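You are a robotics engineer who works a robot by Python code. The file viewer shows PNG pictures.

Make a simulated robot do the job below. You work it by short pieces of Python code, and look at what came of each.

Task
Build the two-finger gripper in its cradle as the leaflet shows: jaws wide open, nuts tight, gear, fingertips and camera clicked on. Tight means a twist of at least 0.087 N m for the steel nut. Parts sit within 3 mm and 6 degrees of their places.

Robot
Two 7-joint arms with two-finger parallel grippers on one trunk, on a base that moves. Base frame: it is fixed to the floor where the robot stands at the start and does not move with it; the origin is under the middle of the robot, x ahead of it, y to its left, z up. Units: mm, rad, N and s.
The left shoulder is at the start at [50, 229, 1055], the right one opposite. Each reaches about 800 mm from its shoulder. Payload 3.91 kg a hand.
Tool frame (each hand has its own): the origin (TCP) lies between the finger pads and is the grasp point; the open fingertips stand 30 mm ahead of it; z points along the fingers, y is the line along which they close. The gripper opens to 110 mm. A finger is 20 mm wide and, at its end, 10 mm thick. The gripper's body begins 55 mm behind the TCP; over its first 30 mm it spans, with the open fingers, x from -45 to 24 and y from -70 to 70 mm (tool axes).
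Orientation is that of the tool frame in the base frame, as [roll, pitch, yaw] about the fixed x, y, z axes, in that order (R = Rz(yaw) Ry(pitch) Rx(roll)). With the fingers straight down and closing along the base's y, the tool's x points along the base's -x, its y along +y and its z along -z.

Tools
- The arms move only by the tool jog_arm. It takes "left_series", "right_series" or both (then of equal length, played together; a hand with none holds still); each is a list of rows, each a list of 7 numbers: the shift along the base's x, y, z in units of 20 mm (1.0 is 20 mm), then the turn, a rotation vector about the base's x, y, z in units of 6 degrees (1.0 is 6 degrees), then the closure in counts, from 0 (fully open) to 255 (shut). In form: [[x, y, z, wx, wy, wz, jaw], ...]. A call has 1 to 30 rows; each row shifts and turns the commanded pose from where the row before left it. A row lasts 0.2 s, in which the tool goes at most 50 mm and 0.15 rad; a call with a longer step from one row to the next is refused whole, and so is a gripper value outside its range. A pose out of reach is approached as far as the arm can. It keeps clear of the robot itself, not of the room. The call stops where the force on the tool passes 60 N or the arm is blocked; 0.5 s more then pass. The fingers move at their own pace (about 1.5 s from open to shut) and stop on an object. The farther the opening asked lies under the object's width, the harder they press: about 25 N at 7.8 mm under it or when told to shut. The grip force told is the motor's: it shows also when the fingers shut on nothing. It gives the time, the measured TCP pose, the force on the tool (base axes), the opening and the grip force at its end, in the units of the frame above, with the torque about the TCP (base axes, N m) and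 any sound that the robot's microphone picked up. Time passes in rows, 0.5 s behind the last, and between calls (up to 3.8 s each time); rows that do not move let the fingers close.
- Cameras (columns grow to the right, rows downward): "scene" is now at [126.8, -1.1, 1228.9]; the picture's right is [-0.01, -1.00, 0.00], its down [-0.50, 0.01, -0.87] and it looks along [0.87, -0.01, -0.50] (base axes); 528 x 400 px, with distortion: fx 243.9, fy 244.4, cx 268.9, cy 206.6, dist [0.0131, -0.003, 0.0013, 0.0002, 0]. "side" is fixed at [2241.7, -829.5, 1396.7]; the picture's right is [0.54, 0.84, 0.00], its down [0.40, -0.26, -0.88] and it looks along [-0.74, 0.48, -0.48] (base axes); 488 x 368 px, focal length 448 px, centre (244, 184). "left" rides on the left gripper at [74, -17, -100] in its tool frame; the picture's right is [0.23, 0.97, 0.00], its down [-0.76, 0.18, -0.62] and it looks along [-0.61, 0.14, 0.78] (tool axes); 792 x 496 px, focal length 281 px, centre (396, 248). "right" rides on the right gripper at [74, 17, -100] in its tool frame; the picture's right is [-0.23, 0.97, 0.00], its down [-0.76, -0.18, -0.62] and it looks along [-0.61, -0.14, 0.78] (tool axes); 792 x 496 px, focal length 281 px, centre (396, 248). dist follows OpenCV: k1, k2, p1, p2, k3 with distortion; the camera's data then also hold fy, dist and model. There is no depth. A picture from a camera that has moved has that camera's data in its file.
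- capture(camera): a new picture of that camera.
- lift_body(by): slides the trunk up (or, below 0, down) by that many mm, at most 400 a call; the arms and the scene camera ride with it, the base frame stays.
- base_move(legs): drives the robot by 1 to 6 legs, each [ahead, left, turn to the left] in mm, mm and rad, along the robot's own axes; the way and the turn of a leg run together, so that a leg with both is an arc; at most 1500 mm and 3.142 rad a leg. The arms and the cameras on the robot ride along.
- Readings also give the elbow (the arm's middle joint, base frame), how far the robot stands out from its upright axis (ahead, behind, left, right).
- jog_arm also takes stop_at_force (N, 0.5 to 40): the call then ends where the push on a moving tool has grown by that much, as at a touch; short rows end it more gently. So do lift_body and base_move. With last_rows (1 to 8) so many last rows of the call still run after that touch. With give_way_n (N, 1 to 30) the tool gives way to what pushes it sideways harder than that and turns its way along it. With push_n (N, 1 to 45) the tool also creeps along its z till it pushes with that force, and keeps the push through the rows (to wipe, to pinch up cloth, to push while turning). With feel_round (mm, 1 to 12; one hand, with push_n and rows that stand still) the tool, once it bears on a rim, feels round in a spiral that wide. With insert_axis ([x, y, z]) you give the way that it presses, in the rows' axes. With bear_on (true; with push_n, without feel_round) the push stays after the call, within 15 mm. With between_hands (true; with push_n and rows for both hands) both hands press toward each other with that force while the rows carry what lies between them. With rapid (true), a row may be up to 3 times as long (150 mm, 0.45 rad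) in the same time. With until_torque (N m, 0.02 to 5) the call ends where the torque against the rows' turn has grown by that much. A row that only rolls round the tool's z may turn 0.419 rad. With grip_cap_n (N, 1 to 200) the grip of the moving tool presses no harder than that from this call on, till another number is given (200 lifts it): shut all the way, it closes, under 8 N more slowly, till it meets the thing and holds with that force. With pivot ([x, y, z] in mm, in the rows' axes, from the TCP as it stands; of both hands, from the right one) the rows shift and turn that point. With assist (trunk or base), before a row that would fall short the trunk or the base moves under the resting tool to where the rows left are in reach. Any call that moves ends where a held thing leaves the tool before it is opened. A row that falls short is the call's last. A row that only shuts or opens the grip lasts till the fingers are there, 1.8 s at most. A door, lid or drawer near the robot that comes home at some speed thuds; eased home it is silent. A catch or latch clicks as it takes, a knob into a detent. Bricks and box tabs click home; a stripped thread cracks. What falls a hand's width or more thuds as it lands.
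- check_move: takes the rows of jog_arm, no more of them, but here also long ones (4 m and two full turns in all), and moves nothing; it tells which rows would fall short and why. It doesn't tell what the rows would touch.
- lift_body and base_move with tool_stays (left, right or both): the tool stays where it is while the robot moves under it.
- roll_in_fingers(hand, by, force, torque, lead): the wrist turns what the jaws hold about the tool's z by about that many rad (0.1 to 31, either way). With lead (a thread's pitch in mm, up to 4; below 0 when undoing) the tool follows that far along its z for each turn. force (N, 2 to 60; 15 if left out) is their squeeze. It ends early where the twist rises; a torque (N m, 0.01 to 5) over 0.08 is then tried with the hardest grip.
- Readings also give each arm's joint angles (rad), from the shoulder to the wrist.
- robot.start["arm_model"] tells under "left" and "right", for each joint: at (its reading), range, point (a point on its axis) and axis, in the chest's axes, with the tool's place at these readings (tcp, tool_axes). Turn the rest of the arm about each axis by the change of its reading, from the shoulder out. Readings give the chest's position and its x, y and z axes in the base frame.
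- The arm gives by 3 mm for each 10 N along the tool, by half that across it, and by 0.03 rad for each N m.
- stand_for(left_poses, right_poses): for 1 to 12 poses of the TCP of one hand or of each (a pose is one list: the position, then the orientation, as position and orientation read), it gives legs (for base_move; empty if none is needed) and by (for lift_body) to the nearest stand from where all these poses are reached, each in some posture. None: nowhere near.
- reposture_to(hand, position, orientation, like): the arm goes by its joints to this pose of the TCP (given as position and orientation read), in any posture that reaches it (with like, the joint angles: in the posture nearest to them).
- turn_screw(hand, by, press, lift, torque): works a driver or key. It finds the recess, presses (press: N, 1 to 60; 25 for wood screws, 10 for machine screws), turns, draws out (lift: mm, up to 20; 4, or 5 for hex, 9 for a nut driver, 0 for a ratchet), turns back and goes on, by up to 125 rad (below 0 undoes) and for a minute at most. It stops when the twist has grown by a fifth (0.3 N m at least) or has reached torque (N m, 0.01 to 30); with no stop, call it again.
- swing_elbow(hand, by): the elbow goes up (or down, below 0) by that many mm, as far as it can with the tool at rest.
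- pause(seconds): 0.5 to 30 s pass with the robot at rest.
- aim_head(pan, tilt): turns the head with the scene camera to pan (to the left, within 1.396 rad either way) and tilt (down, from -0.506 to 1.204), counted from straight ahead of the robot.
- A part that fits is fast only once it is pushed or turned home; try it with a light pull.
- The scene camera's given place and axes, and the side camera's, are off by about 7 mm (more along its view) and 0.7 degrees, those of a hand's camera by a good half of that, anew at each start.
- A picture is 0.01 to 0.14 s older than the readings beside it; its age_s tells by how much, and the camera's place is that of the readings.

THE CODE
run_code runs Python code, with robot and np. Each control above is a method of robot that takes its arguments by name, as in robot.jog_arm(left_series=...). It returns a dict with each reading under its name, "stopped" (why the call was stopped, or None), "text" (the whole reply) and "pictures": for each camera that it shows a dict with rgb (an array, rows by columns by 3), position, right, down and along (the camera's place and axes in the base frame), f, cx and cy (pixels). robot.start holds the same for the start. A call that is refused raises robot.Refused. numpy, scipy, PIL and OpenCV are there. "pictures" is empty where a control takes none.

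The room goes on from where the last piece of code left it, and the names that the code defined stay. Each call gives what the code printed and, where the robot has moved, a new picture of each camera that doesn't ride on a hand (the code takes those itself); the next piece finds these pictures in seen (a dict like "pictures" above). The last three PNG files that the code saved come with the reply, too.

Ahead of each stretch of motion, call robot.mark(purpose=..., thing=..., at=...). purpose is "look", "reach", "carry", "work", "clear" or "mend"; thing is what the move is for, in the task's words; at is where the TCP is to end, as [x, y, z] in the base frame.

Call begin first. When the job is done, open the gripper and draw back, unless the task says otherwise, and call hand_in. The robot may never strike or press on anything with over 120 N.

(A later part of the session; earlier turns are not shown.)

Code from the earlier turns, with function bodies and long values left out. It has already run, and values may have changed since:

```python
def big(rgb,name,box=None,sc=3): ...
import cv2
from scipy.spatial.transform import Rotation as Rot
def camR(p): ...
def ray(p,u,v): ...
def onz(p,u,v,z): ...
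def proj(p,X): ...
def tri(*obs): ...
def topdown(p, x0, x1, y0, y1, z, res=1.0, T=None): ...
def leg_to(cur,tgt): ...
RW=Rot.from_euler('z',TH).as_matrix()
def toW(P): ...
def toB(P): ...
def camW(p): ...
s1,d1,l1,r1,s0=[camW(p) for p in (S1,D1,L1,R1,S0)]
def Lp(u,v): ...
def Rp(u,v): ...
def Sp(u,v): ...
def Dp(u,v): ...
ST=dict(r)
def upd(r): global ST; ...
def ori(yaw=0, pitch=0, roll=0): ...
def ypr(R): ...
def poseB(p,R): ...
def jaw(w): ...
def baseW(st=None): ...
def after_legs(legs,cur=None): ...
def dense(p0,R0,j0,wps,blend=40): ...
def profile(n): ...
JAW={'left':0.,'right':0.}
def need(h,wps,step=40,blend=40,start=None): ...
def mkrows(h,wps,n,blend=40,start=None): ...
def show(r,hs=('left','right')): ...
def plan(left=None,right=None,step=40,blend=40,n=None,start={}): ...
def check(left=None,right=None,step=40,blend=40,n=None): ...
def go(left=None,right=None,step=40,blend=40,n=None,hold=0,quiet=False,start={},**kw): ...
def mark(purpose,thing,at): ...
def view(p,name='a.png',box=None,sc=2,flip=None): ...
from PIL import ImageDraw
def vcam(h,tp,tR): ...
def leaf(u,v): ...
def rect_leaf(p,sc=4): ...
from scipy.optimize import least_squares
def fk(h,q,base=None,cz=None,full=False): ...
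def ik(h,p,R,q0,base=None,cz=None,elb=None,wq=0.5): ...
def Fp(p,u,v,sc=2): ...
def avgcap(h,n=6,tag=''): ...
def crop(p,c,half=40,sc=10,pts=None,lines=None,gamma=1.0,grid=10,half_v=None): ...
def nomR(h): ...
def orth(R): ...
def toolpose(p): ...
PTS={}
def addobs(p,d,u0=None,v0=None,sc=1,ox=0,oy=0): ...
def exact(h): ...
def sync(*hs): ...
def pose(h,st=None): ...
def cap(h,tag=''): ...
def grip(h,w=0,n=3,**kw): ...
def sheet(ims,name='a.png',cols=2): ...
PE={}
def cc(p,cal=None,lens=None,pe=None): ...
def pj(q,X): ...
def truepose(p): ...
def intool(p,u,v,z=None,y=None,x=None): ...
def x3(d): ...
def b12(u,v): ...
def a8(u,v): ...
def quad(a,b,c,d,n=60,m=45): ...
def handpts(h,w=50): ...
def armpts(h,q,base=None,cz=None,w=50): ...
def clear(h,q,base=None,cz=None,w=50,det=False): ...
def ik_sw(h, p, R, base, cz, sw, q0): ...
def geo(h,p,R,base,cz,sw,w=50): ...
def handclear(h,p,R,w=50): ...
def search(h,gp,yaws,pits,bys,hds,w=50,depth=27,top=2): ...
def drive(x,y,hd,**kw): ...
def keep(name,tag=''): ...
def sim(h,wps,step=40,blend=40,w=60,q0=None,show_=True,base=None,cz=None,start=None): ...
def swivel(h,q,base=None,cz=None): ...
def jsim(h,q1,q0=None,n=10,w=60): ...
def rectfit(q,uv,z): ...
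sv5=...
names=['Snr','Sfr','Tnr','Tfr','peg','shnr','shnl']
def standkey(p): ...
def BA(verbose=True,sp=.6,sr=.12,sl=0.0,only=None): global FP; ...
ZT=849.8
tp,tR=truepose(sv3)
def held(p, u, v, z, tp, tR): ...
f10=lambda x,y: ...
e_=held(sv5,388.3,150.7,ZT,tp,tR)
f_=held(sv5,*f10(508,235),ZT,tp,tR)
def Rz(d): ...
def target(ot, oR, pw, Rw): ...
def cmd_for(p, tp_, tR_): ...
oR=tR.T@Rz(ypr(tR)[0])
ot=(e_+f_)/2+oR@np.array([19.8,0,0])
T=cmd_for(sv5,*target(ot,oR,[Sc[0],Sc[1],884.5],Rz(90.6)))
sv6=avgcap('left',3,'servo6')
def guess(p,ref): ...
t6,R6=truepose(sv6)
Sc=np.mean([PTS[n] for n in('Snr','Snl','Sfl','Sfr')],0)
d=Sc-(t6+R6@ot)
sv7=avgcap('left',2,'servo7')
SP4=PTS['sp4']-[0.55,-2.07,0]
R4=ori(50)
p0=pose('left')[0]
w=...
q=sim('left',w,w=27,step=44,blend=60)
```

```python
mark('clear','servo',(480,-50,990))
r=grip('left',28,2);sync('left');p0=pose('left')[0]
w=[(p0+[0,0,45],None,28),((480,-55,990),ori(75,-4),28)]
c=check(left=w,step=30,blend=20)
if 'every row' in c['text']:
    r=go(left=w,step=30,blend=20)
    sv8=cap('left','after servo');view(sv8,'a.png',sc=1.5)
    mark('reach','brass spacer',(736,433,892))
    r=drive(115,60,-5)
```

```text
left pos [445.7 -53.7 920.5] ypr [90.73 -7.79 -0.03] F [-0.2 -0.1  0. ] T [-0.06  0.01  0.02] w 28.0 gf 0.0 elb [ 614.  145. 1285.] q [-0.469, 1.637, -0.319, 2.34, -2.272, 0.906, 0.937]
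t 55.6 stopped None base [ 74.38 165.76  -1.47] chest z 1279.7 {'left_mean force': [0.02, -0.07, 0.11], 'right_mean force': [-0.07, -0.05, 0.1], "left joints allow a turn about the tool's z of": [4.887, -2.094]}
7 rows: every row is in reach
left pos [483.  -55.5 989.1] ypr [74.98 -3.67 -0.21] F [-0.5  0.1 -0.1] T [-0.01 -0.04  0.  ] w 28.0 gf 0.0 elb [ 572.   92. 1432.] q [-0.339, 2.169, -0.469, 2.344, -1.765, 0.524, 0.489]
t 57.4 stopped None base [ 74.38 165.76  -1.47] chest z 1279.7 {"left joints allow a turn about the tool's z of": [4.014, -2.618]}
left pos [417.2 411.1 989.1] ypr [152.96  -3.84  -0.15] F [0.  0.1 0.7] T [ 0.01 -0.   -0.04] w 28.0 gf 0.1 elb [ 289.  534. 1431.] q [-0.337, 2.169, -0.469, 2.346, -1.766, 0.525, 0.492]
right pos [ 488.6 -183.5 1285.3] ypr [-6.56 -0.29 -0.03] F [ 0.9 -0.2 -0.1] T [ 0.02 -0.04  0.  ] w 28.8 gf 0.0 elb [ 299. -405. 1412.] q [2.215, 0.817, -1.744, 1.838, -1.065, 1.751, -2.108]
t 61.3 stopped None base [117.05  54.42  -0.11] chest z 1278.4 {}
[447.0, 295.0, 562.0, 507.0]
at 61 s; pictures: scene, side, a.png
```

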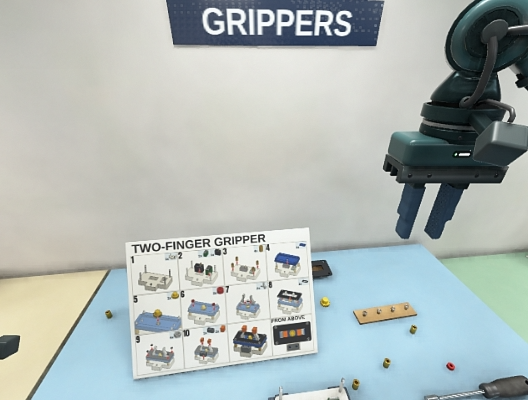

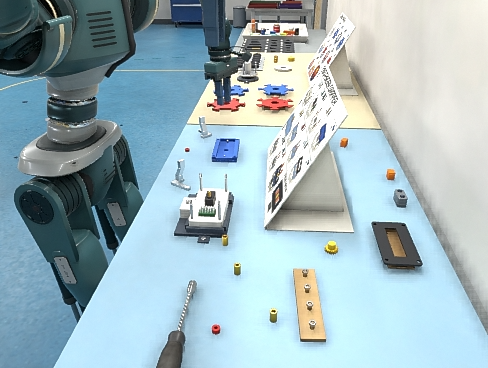

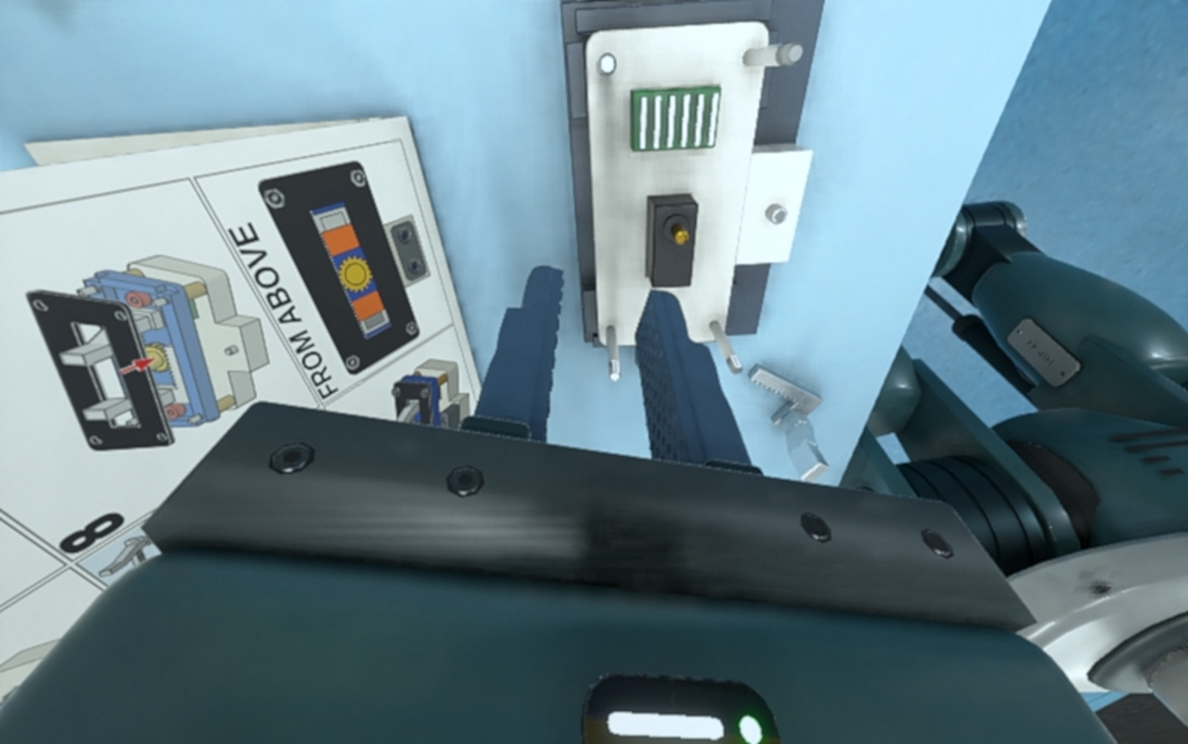

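```python
s4=keep('scene','B high');sheet([crop(s4,(275,24),115,6,half_v=24),crop(s0,(272,10),40,12,half_v=15)],'a.png',1)
qL=np.array(ST['left_joint angles']);b=baseW();cz=ST['chest position'][2]
def jpath(h,q1,n=12,w=30):
    q0=np.array(ST[h+'_joint angles']);T=[];C=[]
    for u in np.linspace(0,1,n+1):
        q=q0+(q1-q0)*u;T.append(fk(h,q)[0]);C.append(clear(h,q,None,None,w))
    T=np.array(T);return T,np.array(C)
for P,yaw in[((700,450,1000),60),((700,450,1000),100),((600,470,1020),90),((720,440,1000),130)]:
    for sw in(50,70,90):
        q,D=ik_sw('left',np.array(P,float),ori(yaw),b,cz,sw,[1.6,.6,-1.8,1.,-1.2,1.2,0])
        if q is None: print(P,yaw,sw,None,D);continue
        T,C=jpath('left',q);print(P,yaw,sw,q.round(2),'minz',T[:,2].min().round(),'y',T[:,1].min().round(),T[:,1].max().round(),'x',T[:,0].min().round(),'clear',C.min().round())
w=[((520,520,990),ori(120)),((736,436,975),ori(60))]
check(left=w)
```

```text
(700, 450, 1000) 60 50 [ 1.84  0.83 -2.47  1.08 -1.03  1.08 -1.95] minz 858.0 y 405.0 485.0 x 420.0 clear 30.0
(700, 450, 1000) 60 70 [ 1.62  0.94 -2.    1.08 -1.36  1.25 -1.88] minz 895.0 y 405.0 510.0 x 420.0 clear 40.0
(700, 450, 1000) 60 90 [ 1.32  0.97 -1.45  1.08 -1.66  1.43 -1.87] minz 933.0 y 405.0 531.0 x 420.0 clear 40.0
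(700, 450, 1000) 100 50 [ 1.84  0.83 -2.47  1.08 -1.03  1.08 -1.25] minz 858.0 y 405.0 485.0 x 420.0 clear 34.0
(700, 450, 1000) 100 70 [ 1.62  0.94 -2.    1.08 -1.36  1.25 -1.18] minz 895.0 y 405.0 510.0 x 420.0 clear 34.0
(700, 450, 1000) 100 90 [ 1.32  0.97 -1.45  1.08 -1.66  1.43 -1.17] minz 933.0 y 405.0 531.0 x 420.0 clear 34.0
(600, 470, 1020) 90 50 [ 2.14  1.2  -2.54  1.58 -1.36  1.15 -1.22] minz 930.0 y 405.0 477.0 x 420.0 clear 83.0
(600, 470, 1020) 90 70 [ 2.01  1.26 -2.34  1.59 -1.44  1.22 -1.2 ] minz 942.0 y 405.0 486.0 x 420.0 clear 89.0
(600, 470, 1020) 90 90 [ 1.13  1.32 -1.25  1.59 -1.68  1.47 -1.2 ] minz 988.0 y 405.0 507.0 x 420.0 clear 93.0
(720, 440, 1000) 130 50 [ 1.78  0.76 -2.41  0.96 -1.    1.12 -0.76] minz 846.0 y 405.0 491.0 x 420.0 clear 47.0
(720, 440, 1000) 130 70 [ 1.59  0.86 -1.97  0.96 -1.33  1.27 -0.69] minz 882.0 y 405.0 515.0 x 420.0 clear 51.0
(720, 440, 1000) 130 90 [ 1.35  0.88 -1.47  0.96 -1.65  1.43 -0.68] minz 920.0 y 405.0 535.0 x 420.0 clear 51.0
16 rows: every row is in reach
at 61 s; pictures: scene, side, a.png
```

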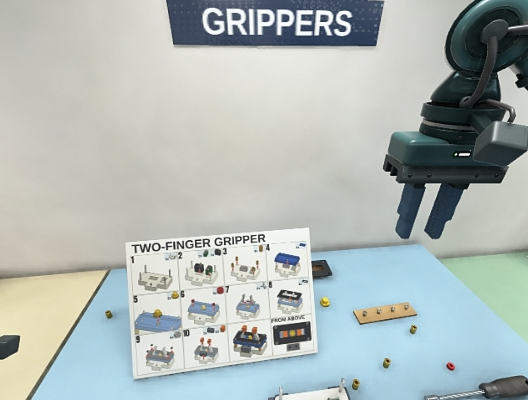

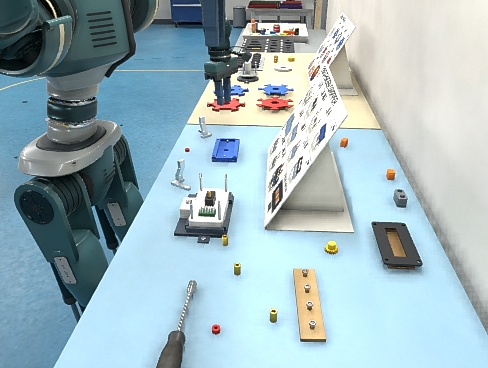

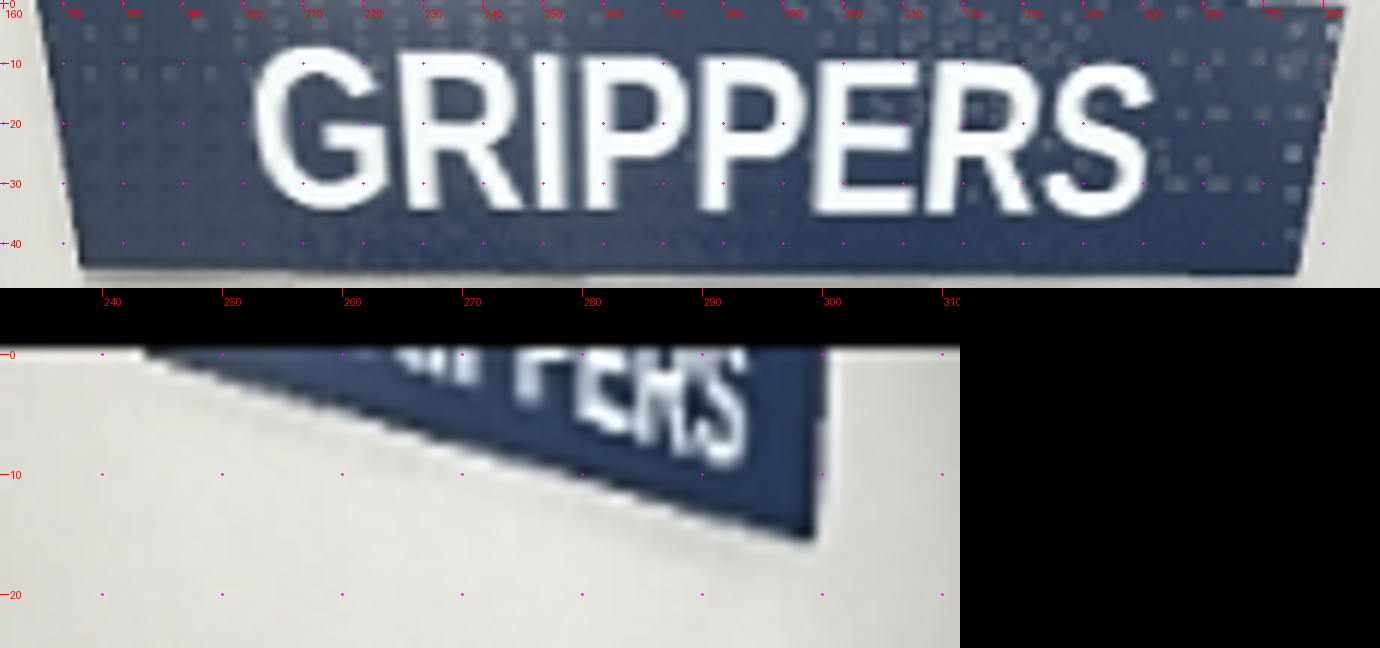

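```python
print('wall sign',tri((cc(s4),375.8,45.3),(cc(s0),299.3,15.8)))
P=np.array([630,465,1020.]);Rr=ori(70)
q,D=ik_sw('left',P,Rr,b,cz,88,[1.2,1.2,-1.3,1.5,-1.6,1.4,0]);T,C=jpath('left',q);print(q,T.round(0).tolist(),C.min())
def repo(h,P,R,q):
    pb=poseB(P,R);r=upd(robot.reposture_to(hand=h,position=pb[:3],orientation=pb[3:],like=[float(v) for v in q]));show(r,[h]);return r
if T[:,2].min()>965 and C.min()>40:
    r=repo('left',P,Rr,q);sync('left')
    w=[((736,434,985),ori(55),26),((736,434,945),ori(55),26)]
    q=sim('left',w,w=26);c=check(left=w)
    if 'every row' in c['text']:
        r=go(left=w);k1=avgcap('left',3,'sp4a');view(k1,'a.png',sc=1.2);sheet([crop(k1,(395,175),35,12,gamma=.8)],'b.png')
```

```text
wall sign (array([ 956.1 , -313.54, 1505.71]), [1.9, 1.9])
[ 1.32  1.23 -1.45  1.46 -1.64  1.44 -1.58] [[420.0, 405.0, 989.0], [441.0, 436.0, 993.0], [457.0, 463.0, 994.0], [469.0, 484.0, 993.0], [481.0, 500.0, 989.0], [493.0, 509.0, 983.0], [507.0, 512.0, 977.0], [523.0, 511.0, 973.0], [541.0, 505.0, 972.0], [562.0, 496.0, 975.0], [584.0, 486.0, 983.0], [607.0, 475.0, 998.0], [630.0, 465.0, 1020.0]] 88.85590889118363
left pos [ 628.8  464.8 1019.9] ypr [69.93 -0.06 -0.15] F [ 0.3 -0.  -0.2] T [ 0.01 -0.    0.02] w 28.0 gf 0.0 elb [ 342.  550. 1244.] q [1.267, 1.21, -1.389, 1.456, -1.663, 1.454, -1.569]
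t 64.8 stopped None base [117.05  54.42  -0.11] chest z 1280.0 {}
0 [ 646.  461. 1014.] [ 1.27  1.17 -1.39  1.38 -1.67  1.45 -1.64] 0.0 [76.0, 138.0, 201.0] [ 357.  537. 1242.]
1 [ 682.  450. 1003.] [ 1.28  1.03 -1.4   1.2  -1.68  1.44 -1.78] 0.0 [48.0, 113.0, 164.0] [ 390.  511. 1233.]
2 [718. 439. 991.] [ 1.3   0.87 -1.41  0.96 -1.69  1.43 -1.95] 0.0 [23.0, 95.0, 128.0] [ 423.  477. 1225.]
3 [736. 434. 965.] [ 1.27  0.76 -1.41  0.78 -1.69  1.38 -2.06] 0.0 [14.0, 82.0, 111.0] [ 441.  450. 1213.]
4 [736. 434. 945.] [ 1.24  0.74 -1.41  0.73 -1.68  1.35 -2.08] 0.0 [16.0, 78.0, 111.0] [ 443.  443. 1204.]
5 rows: every row is in reach
left pos [735.2 434.2 946.4] ypr [55.27 -0.06 -0.09] F [-0.   0.9  0.1] T [-0.01 -0.03  0.03] w 25.9 gf 0.0 elb [ 441.  444. 1204.] q [1.239, 0.716, -1.398, 0.709, -1.696, 1.351, -2.082]
t 66.2 stopped None base [117.05  54.42  -0.11] chest z 1280.0 {"left joints allow a turn about the tool's z of": [0.873, -5.061]}
at 66 s; pictures: scene, side, a.png, b.png
```

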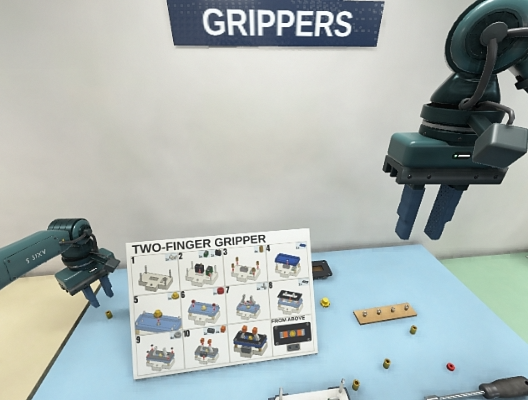

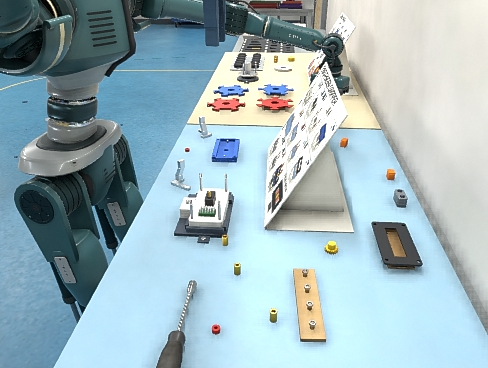

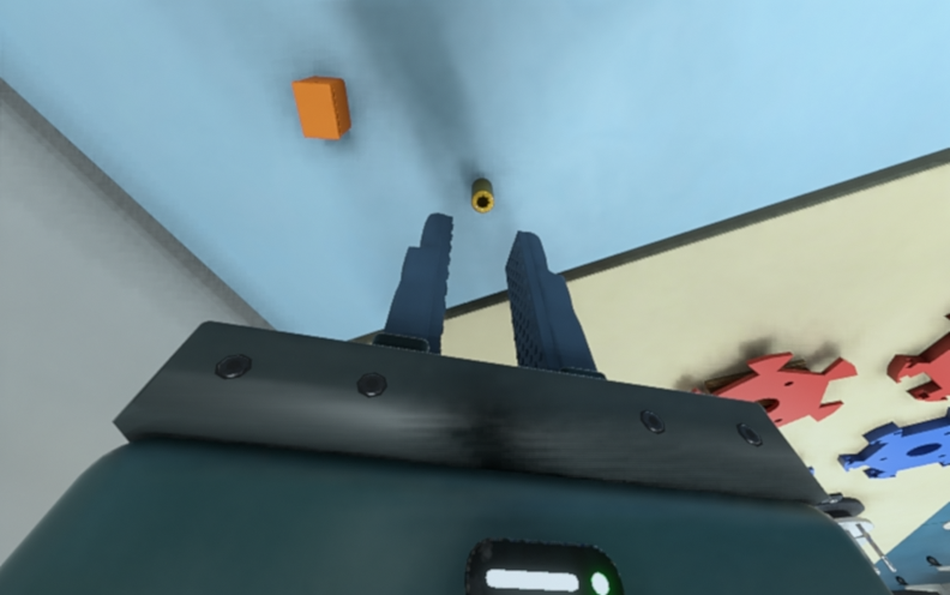

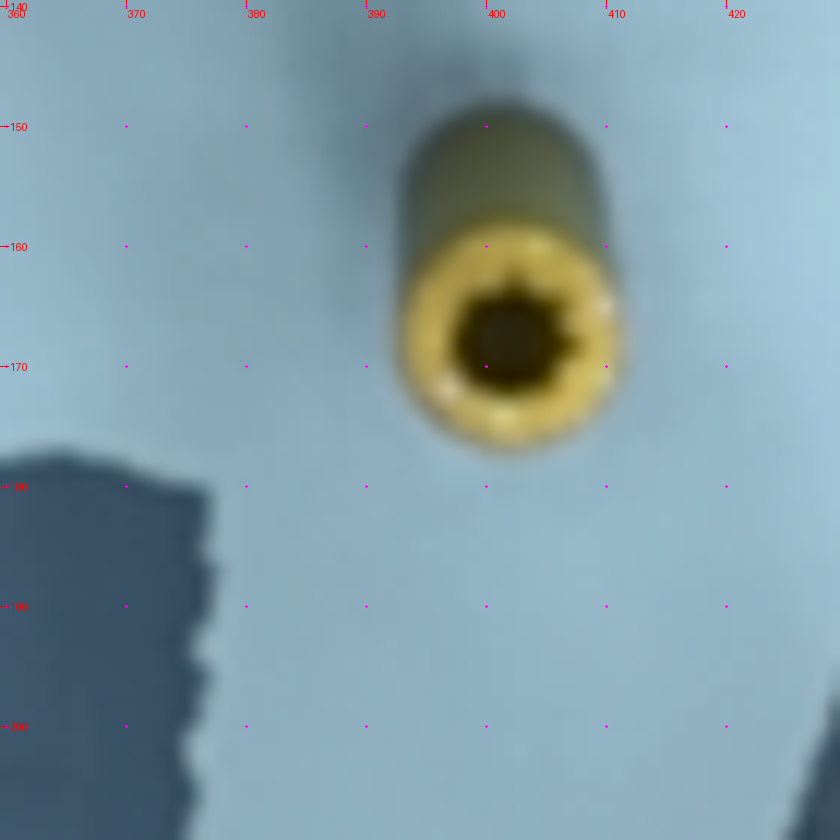

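```python
from scipy.ndimage import map_coordinates,gaussian_filter
from scipy.spatial import ConvexHull
def edge_pts(img,uv,nrm,rng=3.0,minc=6):
    ts=np.arange(-rng-1,rng+1.01,.25);P=uv[:,None,:]+nrm[:,None,:]*ts[None,:,None]
    prof=np.stack([map_coordinates(img[...,c],[P[...,1],P[...,0]],order=1,mode='nearest') for c in range(3)],-1)
    g=np.linalg.norm(prof[:,8:]-prof[:,:-8],axis=-1)/2*0.5+np.linalg.norm(prof[:,6:-2]-prof[:,2:-6],axis=-1)*0.5;tt=ts[4:-4]
    k=(g*np.exp(-(tt/(1.6*rng))**2)).argmax(1);ok=(k>0)&(k<len(tt)-1)&(g[np.arange(len(k)),k]>minc);k=np.clip(k,1,len(tt)-2);i=np.arange(len(k))
    a,b_,c=g[i,k-1],g[i,k],g[i,k+1];den=a-2*b_+c;off=np.where(np.abs(den)>1e-6,.5*(a-c)/np.where(np.abs(den)>1e-6,den,1),0).clip(-1,1)
    return tt[k]+.25*off,ok
def efit(p,model,x0,sig,rngs=(4,2.5,1.5,1.5),q=None,mask=None,minc=6):
    # model(x,sel) -> points A, neighbours B (tangent), sel ; sel is chosen when None
    q=q or cc(p);img=gaussian_filter(p['rgb'].astype(float),(.5,.5,0));x=np.array(x0,float);x0=x.copy();sig=np.array(sig,float)
    for rng in rngs:
        A,B,sel=model(x,None,q);uv=pj(q,A);t=pj(q,B)-uv;t/=np.linalg.norm(t,axis=1)[:,None]+1e-9;n=np.c_[-t[:,1],t[:,0]]
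        d,ok=edge_pts(img,uv,n,rng,minc);ok&=(uv[:,0]>2)&(uv[:,0]<img.shape[1]-3)&(uv[:,1]>2)&(uv[:,1]<img.shape[0]-3)
        if mask is not None: ok&=mask(uv)
        tg=uv+n*d[:,None]
        def res(z): return np.r_[((pj(q,model(z,sel,q)[0])-tg)*n).sum(1)[ok]/.4,(z-x0)/sig]
        s_=least_squares(res,x,loss='cauchy',f_scale=1.5);x=s_.x
    e=s_.fun[:ok.sum()]*.4
    return x,dict(n=int(ok.sum()),N=len(ok),mad=round(float(np.median(np.abs(e))),2) if ok.sum() else None,uv=pj(q,model(x,sel,q)[0]),ok=ok)
ANG=np.linspace(0,2*np.pi,48,endpoint=False)
def circ(c,r,ang=ANG,R=np.eye(3)):
    f=lambda a:np.array(c)+np.c_[r*np.cos(a),r*np.sin(a),0*a]@R.T
    return f(ang),f(ang+.02)
def cyl_model(x,sel,q):
    # x = cx,cy,zbottom,height,radius ; outline only
    A0,B0=circ([x[0],x[1],x[2]],x[4]);A1,B1=circ([x[0],x[1],x[2]+x[3]],x[4]);A=np.vstack([A0,A1]);B=np.vstack([B0,B1])
    if sel is None: sel=np.sort(ConvexHull(pj(q,A)).vertices)
    return A[sel],B[sel],sel
def dots(p,uv,c=None,half=30,sc=12,gamma=.8,ok=None,half_v=None):
    c=uv.mean(0) if c is None else c;im=crop(p,c,half,sc,gamma=gamma,half_v=half_v);d=ImageDraw.Draw(im);u0,v0=int(round(c[0]))-half,int(round(c[1]))-(half_v or half)
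    for k,(u,v) in enumerate(uv):
        x,y=(u-u0+.5)*sc,(v-v0+.5)*sc;d.ellipse([x-1.5,y-1.5,x+1.5,y+1.5],fill=(0,255,0) if ok is None or ok[k] else (255,0,0))
    return im
def cn(p): return cc(p,pe={})
P0=onz(cn(k1),401.9,167.6,870.5)
x,inf=efit(k1,cyl_model,[P0[0],P0[1],ZT,20.5,6],[5,5,.01,3,2],q=cn(k1));print(x,inf['n'],inf['N'],inf['mad'],pose('left')[0])
sheet([dots(k1,inf['uv'],ok=inf['ok'],half=22,sc=14),crop(k1,(268,90),35,9)],'a.png')
```

```text
[733.82 436.94 849.8   12.44   6.14] 50 50 0.15 [734.91 435.56 945.22]
at 66 s; pictures: a.png
```

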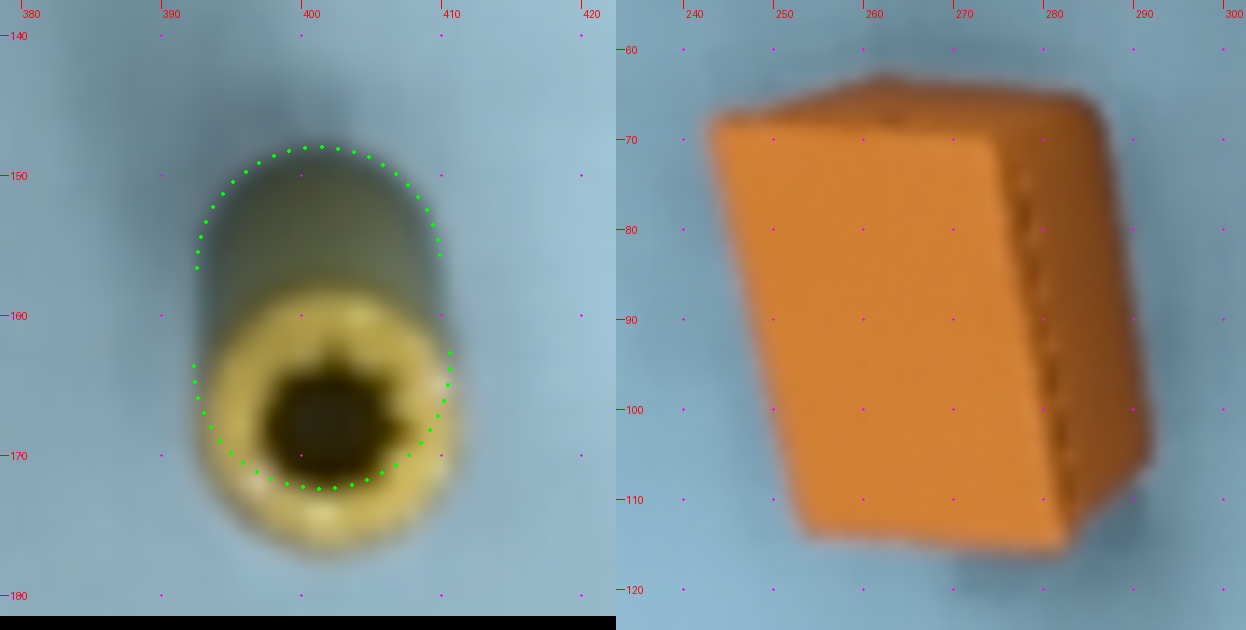

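```python
x,inf=efit(k1,cyl_model,[P0[0],P0[1],ZT,20.5,6],[5,5,.01,1,2],q=cn(k1),rngs=(1.5,1.5,1.25));print(x,inf['n'],inf['N'],inf['mad'],P0)
dots(k1,inf['uv'],ok=inf['ok'],half=22,sc=14).save('a.png')
print(rectfit(cn(k1),[(242,67.3),(275,70),(282.7,116.3),(253,114.5)],874),[onz(cn(k1),u,v,ZT) for u,v in[(262,62.5),(286,65),(292.7,106)]])
```

```text
[733.78 436.86 849.8   20.32   6.07] 50 50 0.07 [733.41 436.22 870.5 ]
(array([787.17, 368.02, 874.  ]), np.float64(16.6), np.float64(22.4), np.float64(154.6), np.float64(64.1)) [array([788.78, 355.05, 849.8 ]), array([776.59, 361.24, 849.8 ]), array([785.75, 381.07, 849.8 ])]
at 66 s; pictures: a.png
```

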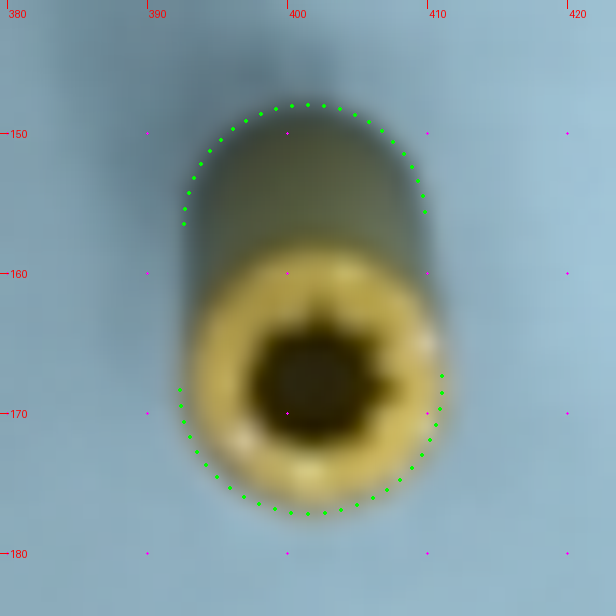

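```python
def safe(h,w,wd=30,minc=12,**kw):
    n=need(h,w,kw.get('step',40),kw.get('blend',40));rows,path=mkrows(h,w,n,kw.get('blend',40));q=np.array(ST[h+'_joint angles']);cl=[]
    for p,R in path:
        q,e=ik(h,p,R,q);cl.append(min(clear(h,q,None,None,wd),min(handclear(h,p,R,wd)[:2])))
    c=check(**{h:w},**kw);print('min clearance',round(min(cl)),'at',int(np.argmin(cl)),'q',q.round(2))
    return 'every row' in c['text'] and min(cl)>=minc
w=[((733.8,436.9,915),ori(55),24),((733.8,436.9,889),ori(55),22)]
if safe('left',w,24,step=20):
    r=go(left=w,step=20);r=grip('left',0,1,grip_cap_n=20)
    k2=avgcap('left',3,'sp4b');tp,tR=toolpose(k2);print(tp,ypr(tR))
    x2,inf=efit(k2,cyl_model,[tp[0],tp[1],ZT,20.4,6.05],[5,5,.01,.3,.1],q=cn(k2),rngs=(2.5,1.5,1.25));print(x2,inf['n'],inf['mad'],tR.T@(np.array([x2[0],x2[1],ZT])-tp))
    dots(k2,inf['uv'],ok=inf['ok'],half=30,sc=12).save('a.png')
```

```text
4 rows: every row is in reach
min clearance 20 at 0 q [ 1.15  0.63 -1.39  0.53 -1.68  1.25 -2.19]
left pos [737.1 435.7 888. ] ypr [54.92  0.11  0.03] F [-0.5 -0.6 -1. ] T [ 0.01  0.04 -0.01] w 21.9 gf 0.0 elb [ 453.  407. 1177.] q [1.162, 0.579, -1.391, 0.454, -1.679, 1.244, -2.211]
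t 67.8 stopped None base [117.11  54.34  -0.11] chest z 1280.0 {"left joints allow a turn about the tool's z of": [0.698, -5.236]}
left pos [737.1 435.5 887.9] ypr [54.92  0.11 -0.03] F [-0.4  0.7  0.3] T [ 0.   -0.02  0.02] w 11.0 gf 17.0 elb [ 453.  406. 1177.] q [1.162, 0.579, -1.391, 0.452, -1.679, 1.244, -2.211]
t 68.6 stopped None base [117.11  54.34  -0.11] chest z 1280.0 {'left_mean force': [-0.08, -0.03, -0.23], 'right_mean force': [0.17, 0.17, 0.02], "left joints allow a turn about the tool's z of": [0.698, -5.236]}
[735.69 436.47 886.61] [54.91 -0.03  0.15]
[735.32 435.56 849.8   20.31   5.88] 38 0.09 [ 0.94 -0.31 36.81]
at 69 s; pictures: scene, side, a.png
```

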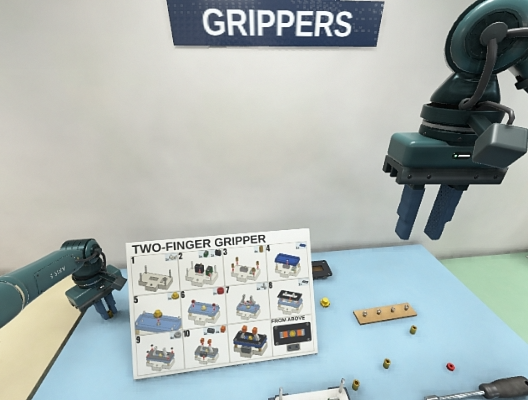

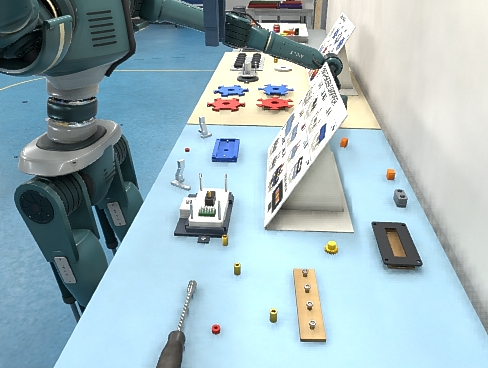

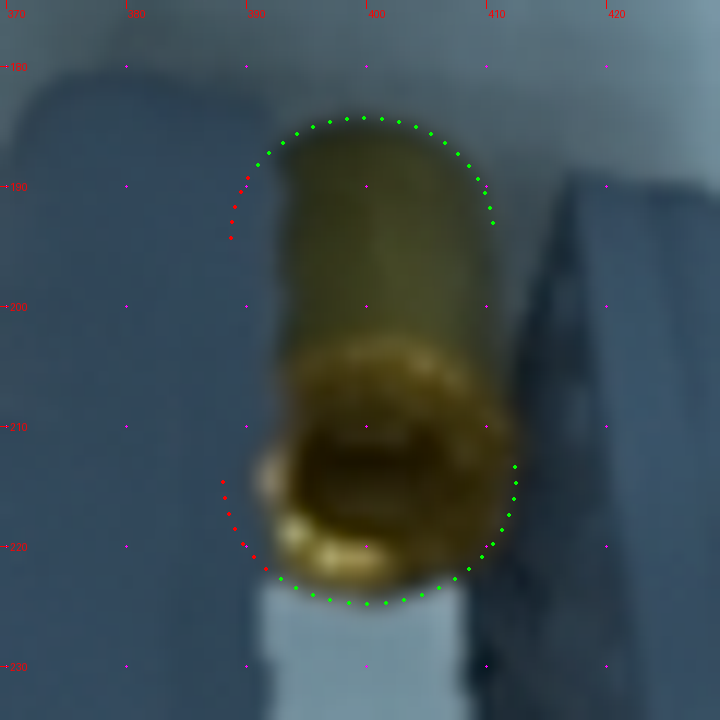

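```python
otL=tR.T@(np.array([x2[0],x2[1],ZT])-tp)
for n in('sp1','sp2','sp3','red2','nut1','nut2','nut3','nut4'): print(n,PTS[n])
Tfl=PTS['Tfl'];sp3=PTS['sp3']
wl=[((733,438,930),None),((620,450,985),ori(35)),((510,330,1000),ori(10)),((Tfl[0],Tfl[1]+30,1000),ori(0)),((Tfl[0]+1,Tfl[1],974),ori(0))]
wr=[((560,-340,1050),ori(-10),26),((sp3[0],sp3[1],985),ori(-10),26),((sp3[0],sp3[1],940),ori(-10),26)]
sync('right')
if safe('left',wl,12,blend=60) and safe('right',wr,26,blend=60):
    mark('carry','brass spacer',(Tfl[0],Tfl[1],920))
    r=go(left=wl,right=wr,blend=60)
    k3=avgcap('left',3,'stud fl');k4=avgcap('right',3,'sp3a');view(k3,'a.png',sc=2);view(k4,'b.png',sc=1.2)
```

```text
sp1 [ 492.94 -170.74  871.94]
sp2 [ 528.27 -260.82  870.21]
sp3 [ 598.43 -371.99  871.26]
red2 [ 508.7  -404.68  858.88]
nut1 [ 653.56 -265.97  869.6 ]
nut2 [ 655.74 -307.94  869.95]
nut3 [ 658.1  -349.48  870.89]
nut4 [ 661.25 -391.7   870.64]
20 rows: every row is in reach
min clearance 21 at 2 q [ 1.19  0.23 -1.54  1.78 -1.95  1.59 -1.49]
14 rows: every row is in reach
min clearance 184 at 7 q [ 1.52  0.85 -2.01  1.25 -1.44  1.11 -2.7 ]
left pos [477.5  -7.2 978. ] ypr [ 0.15 -0.06 -0.03] F [-0.3 -0.3  0.3] T [-0.01  0.    0.01] w 11.0 gf 16.8 elb [ 483.  291. 1174.] q [1.218, 0.206, -1.559, 1.745, -1.922, 1.571, -1.492]
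right pos [ 599.  -369.2  939.1] ypr [-9.99  0.11  0.26] F [-0.2 -0.2 -0.1] T [ 0.02 -0.04 -0.02] w 26.9 gf 0.1 elb [ 330. -419. 1256.] q [1.501, 0.852, -1.979, 1.229, -1.45, 1.119, -2.719]
t 73.1 stopped None base [117.11  54.34  -0.11] chest z 1281.2 {"left joints allow a turn about the tool's z of": [1.571, -4.712], "right joints allow a turn about the tool's z of": [5.76, -0.175]}
at 73 s; pictures: scene, side, a.png, b.png
```

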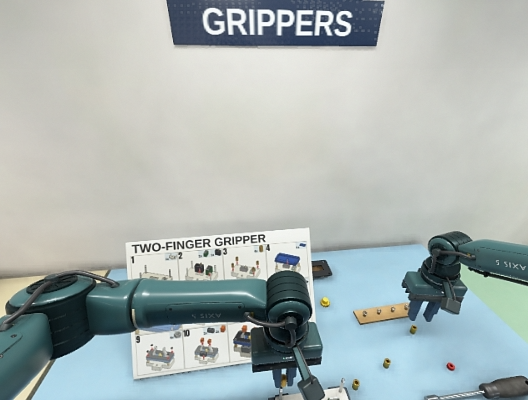

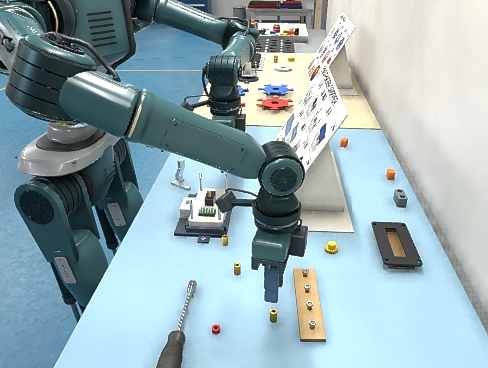

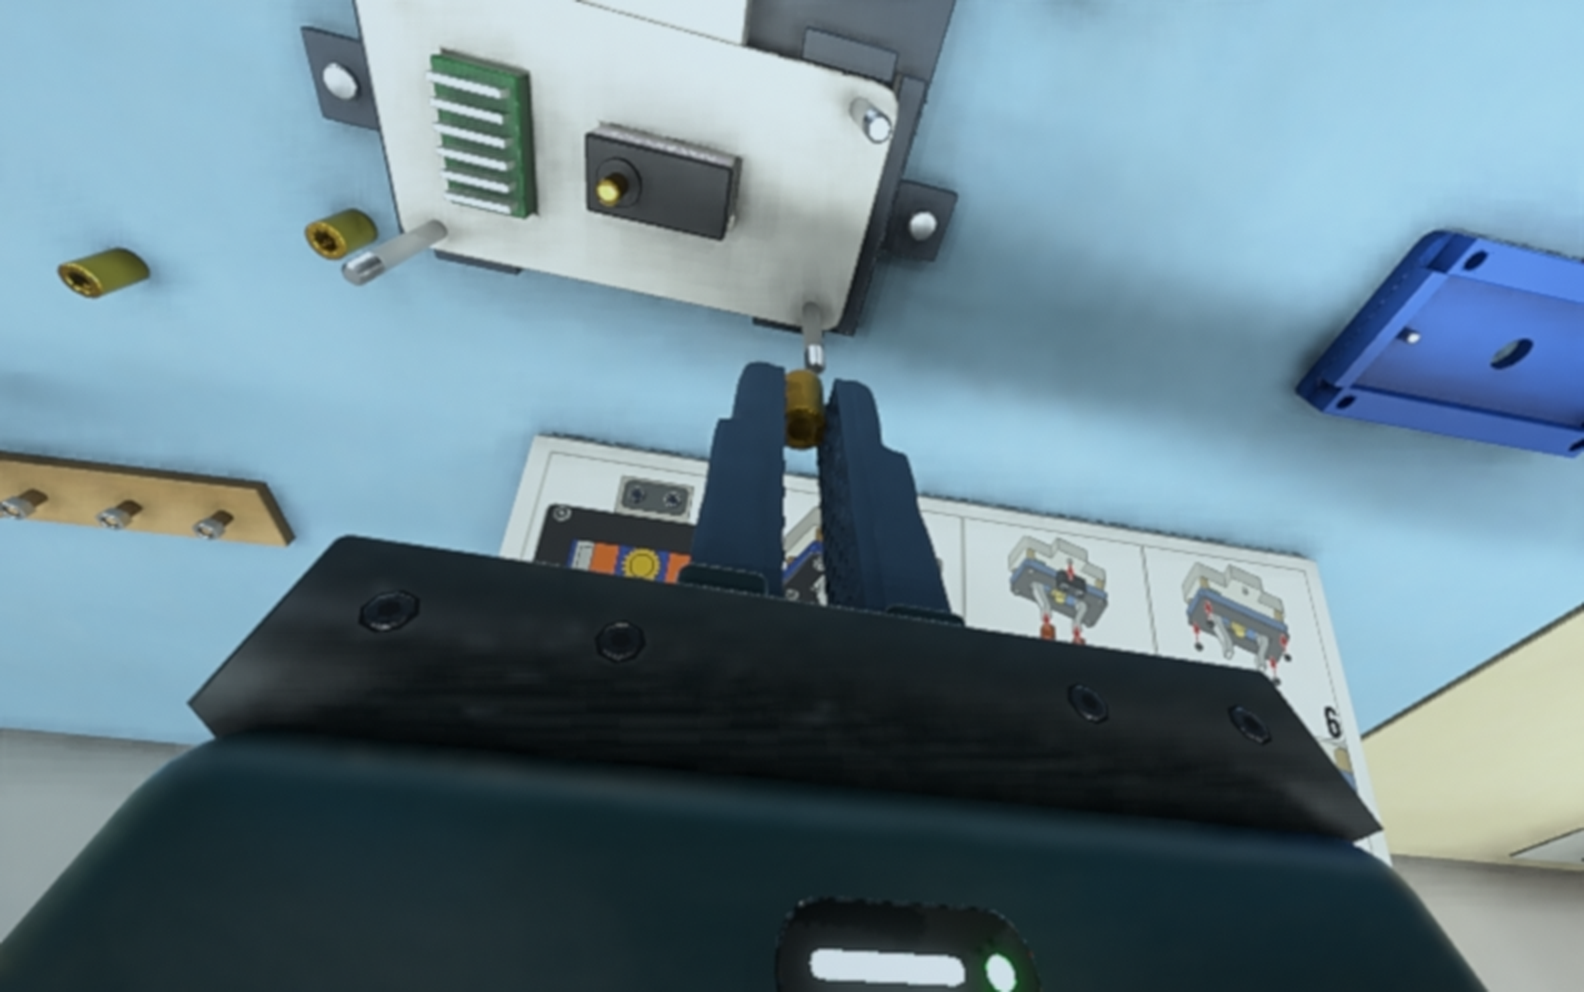

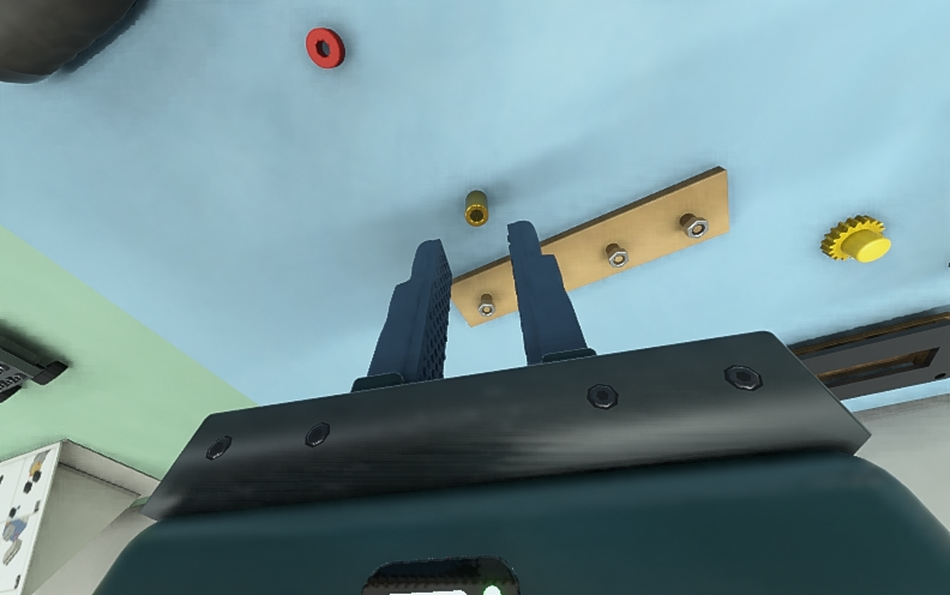

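```python
ZB=882.2;ZS=927.1
def fit_stud(p,uvtop,zb=ZB,zs=ZS,r=3.0,mask=None):
    q=cn(p);P0=onz(q,*uvtop,zs)
    def model(x,sel,q):
        c=np.array([x[0],x[1],0.]);v=q['position'][:2]-c[:2];a=np.arctan2(v[1],v[0]);n=np.array([-np.sin(a),np.cos(a),0])
        zz=np.linspace(zb+3,zs-2,14)[:,None]*[0,0,1.];A=[c+zz+n*x[3],c+zz-n*x[3]];B=[k+[0,0,.2] for k in A]
        a0,b0=circ(c+[0,0,zb+x[2]],x[3],a+np.linspace(-1.2,1.2,9));a1,b1=circ(c+[0,0,zs+x[2]-.4],x[3]-.1,a+np.pi+np.linspace(-1.2,1.2,9))
        return np.vstack(A+[a0,a1]),np.vstack(B+[b0,b1]),0
    x,inf=efit(p,model,[P0[0],P0[1],0,r],[3,3,.5,.2],q=q,rngs=(2,1.5,1.25),mask=mask,minc=4);return x,inf
x,inf=fit_stud(k3,(407.5,182));tp,tR=toolpose(k3);print(x,inf['n'],inf['mad'],tp,ypr(tR))
def heldcyl(p,ot,h=20.4,r=6.0):
    tp,tR=toolpose(p);vc=cn(p);vc=dict(vc);F=np.diag([1,-1,-1.]);M=F@tR.T
    vc['position']=M@(vc['position']-tp)
    for k in('right','down','along'): vc[k]=M@vc[k]
    o=F@ot;x,inf=efit(p,cyl_model,[o[0],o[1],o[2],h,r],[2,2,.01,.05,.05],q=vc,rngs=(1.5,1.25));return F@x[:3],inf
o2,inf2=heldcyl(k3,otL);print(otL,o2,inf2['n'],inf2['mad'],'spacer bottom',tp+tR@o2)
dots(k3,np.vstack([inf['uv'],inf2['uv']]),ok=np.r_[inf['ok'],inf2['ok']],half=30,half_v=42,sc=12).save('a.png')
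```

```text
[473.51  -2.25  -0.17   2.79] 42 0.23 [475.58  -5.99 976.37] [-0.01  0.05  0.05]
[ 0.94 -0.31 36.81] [ 1.1  -0.12 36.81] 42 0.18 spacer bottom [474.5   -6.08 939.56]
at 73 s; pictures: a.png
```

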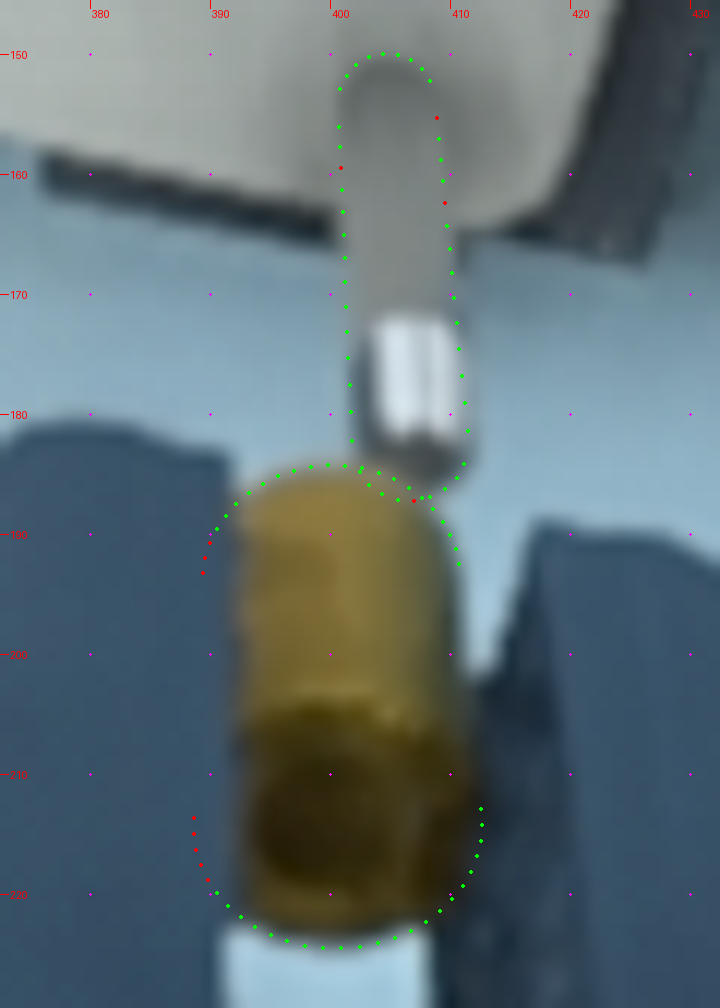

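```python
def stud_off(p,ot,guess_xy):
    q=cn(p);tp,tR=toolpose(p);bot=tp+tR@ot
    uv=pj(q,[guess_xy[0],guess_xy[1],ZS])[0];A0,_=circ(bot,6.6);A1,_=circ(bot+[0,0,20.4],6.6);hull=pj(q,np.vstack([A0,A1]));hull=hull[ConvexHull(hull).vertices].astype(np.float32)
    mask=lambda U:np.array([cv2.pointPolygonTest(hull,(float(a),float(b)),True)<-1.5 for a,b in U])
    x,inf=fit_stud(p,uv,mask=mask);return x,bot,inf
d=x[:2]-(tp+tR@o2)[:2];otL=o2;sxy=x[:2]
tg=tp+[d[0],d[1],ZS+3-(tp+tR@o2)[2]]
r=go(left=[(tg,ori(0))],step=5)
k5=avgcap('left',3,'stud fl2');x,bot,inf=stud_off(k5,otL,sxy);print(tg,pose('left')[0],x,bot,inf['n'],inf['mad'])
dots(k5,inf['uv'],ok=inf['ok'],half=30,half_v=42,sc=12).save('a.png')
```

```text
left pos [475.9  -3.  966.5] ypr [ 0.15  0.06 -0.03] F [ 0.7  0.4 -0.1] T [-0.04 -0.02  0.01] w 11.0 gf 17.0 elb [ 480.  298. 1167.] q [1.203, 0.22, -1.576, 1.751, -1.941, 1.553, -1.496]
t 74.2 stopped None base [117.11  54.34  -0.11] chest z 1281.2 {"left joints allow a turn about the tool's z of": [1.571, -4.712]}
[474.59  -2.16 966.91] [475.03  -2.49 966.01] [473.53  -3.32  -0.     3.01] [473.92  -2.59 929.2 ] 26 0.1
at 74 s; pictures: scene, side, a.png
```

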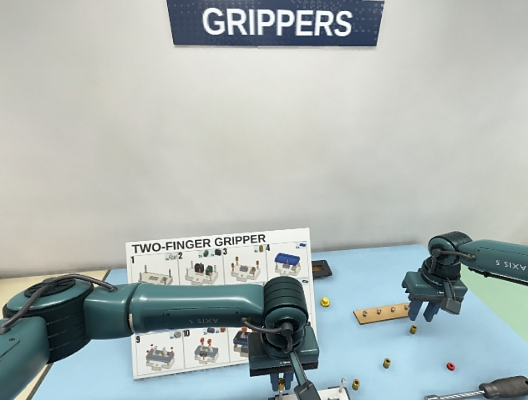

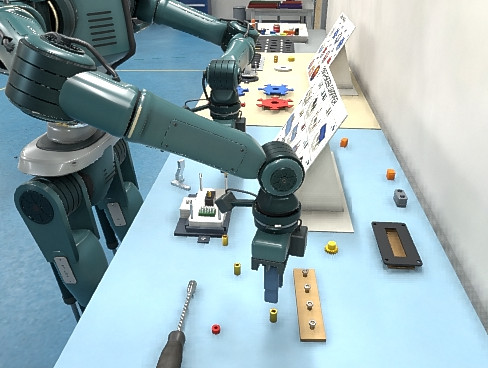

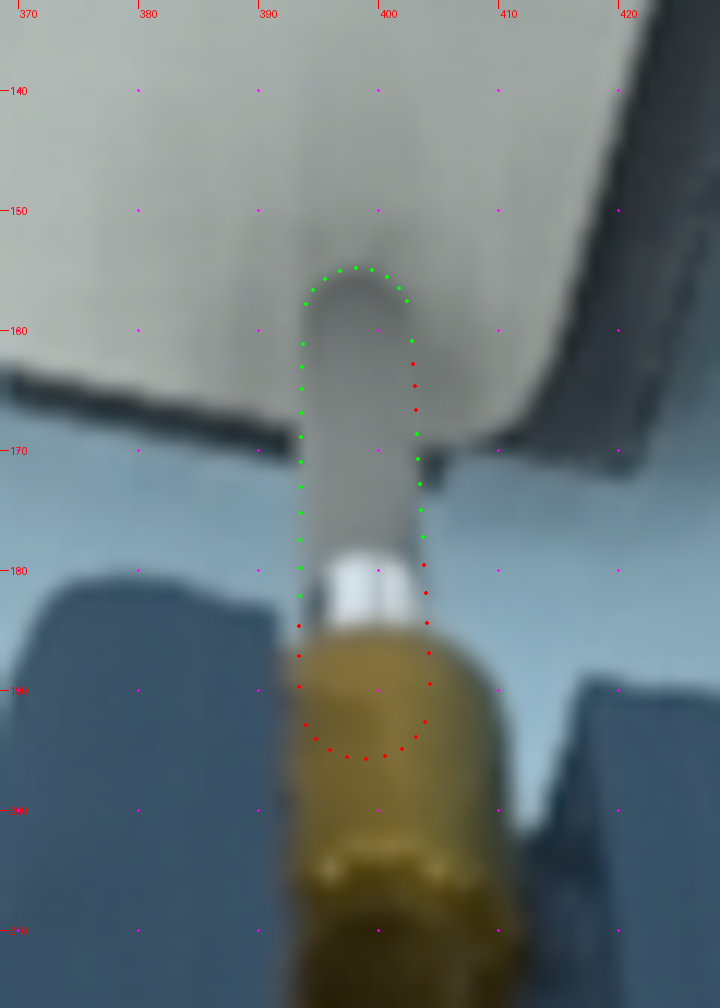

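```python
def insert(h,d,depth,force=5,lead=1.5,**kw):
    p0=pose(h)[0];rows=[[float(v) for v in RW@np.array([d[0],d[1],0])/20]+[0,0,0,JAW[h]]]
    left=depth;first=True
    while left>1e-6:
        s_=min(left,2.5 if len(rows)<3 else 5);left-=s_;rows.append([0,0,-s_/20,0,0,0,JAW[h]])
    r=upd(robot.jog_arm(**{h+'_series':rows},stop_at_force=force,**kw));show(r,[h]);sync(h);print('went',(pose(h)[0]-p0).round(2));return r
mark('carry','brass spacer',(474.5,-3,920))
r=insert('left',x[:2]-bot[:2],bot[2]-ZB+1.5,force=5)
k6=avgcap('left',2,'sp on');crop(k6,(400,190),50,7).save('a.png')
```

```text
left pos [476.6  -3.5 919.2] ypr [ 0.15  0.06 -0.03] F [-0.7  0.9  3.8] T [0.04 0.07 0.03] w 11.0 gf 16.9 elb [ 471.  293. 1150.] q [1.138, 0.204, -1.637, 1.67, -2.011, 1.468, -1.525]
t 77.0 stopped None base [117.11  54.34  -0.11] chest z 1281.3 {"left joints allow a turn about the tool's z of": [1.571, -5.061]}
went [  0.55   0.34 -46.58]
at 77 s; pictures: scene, side, a.png
```

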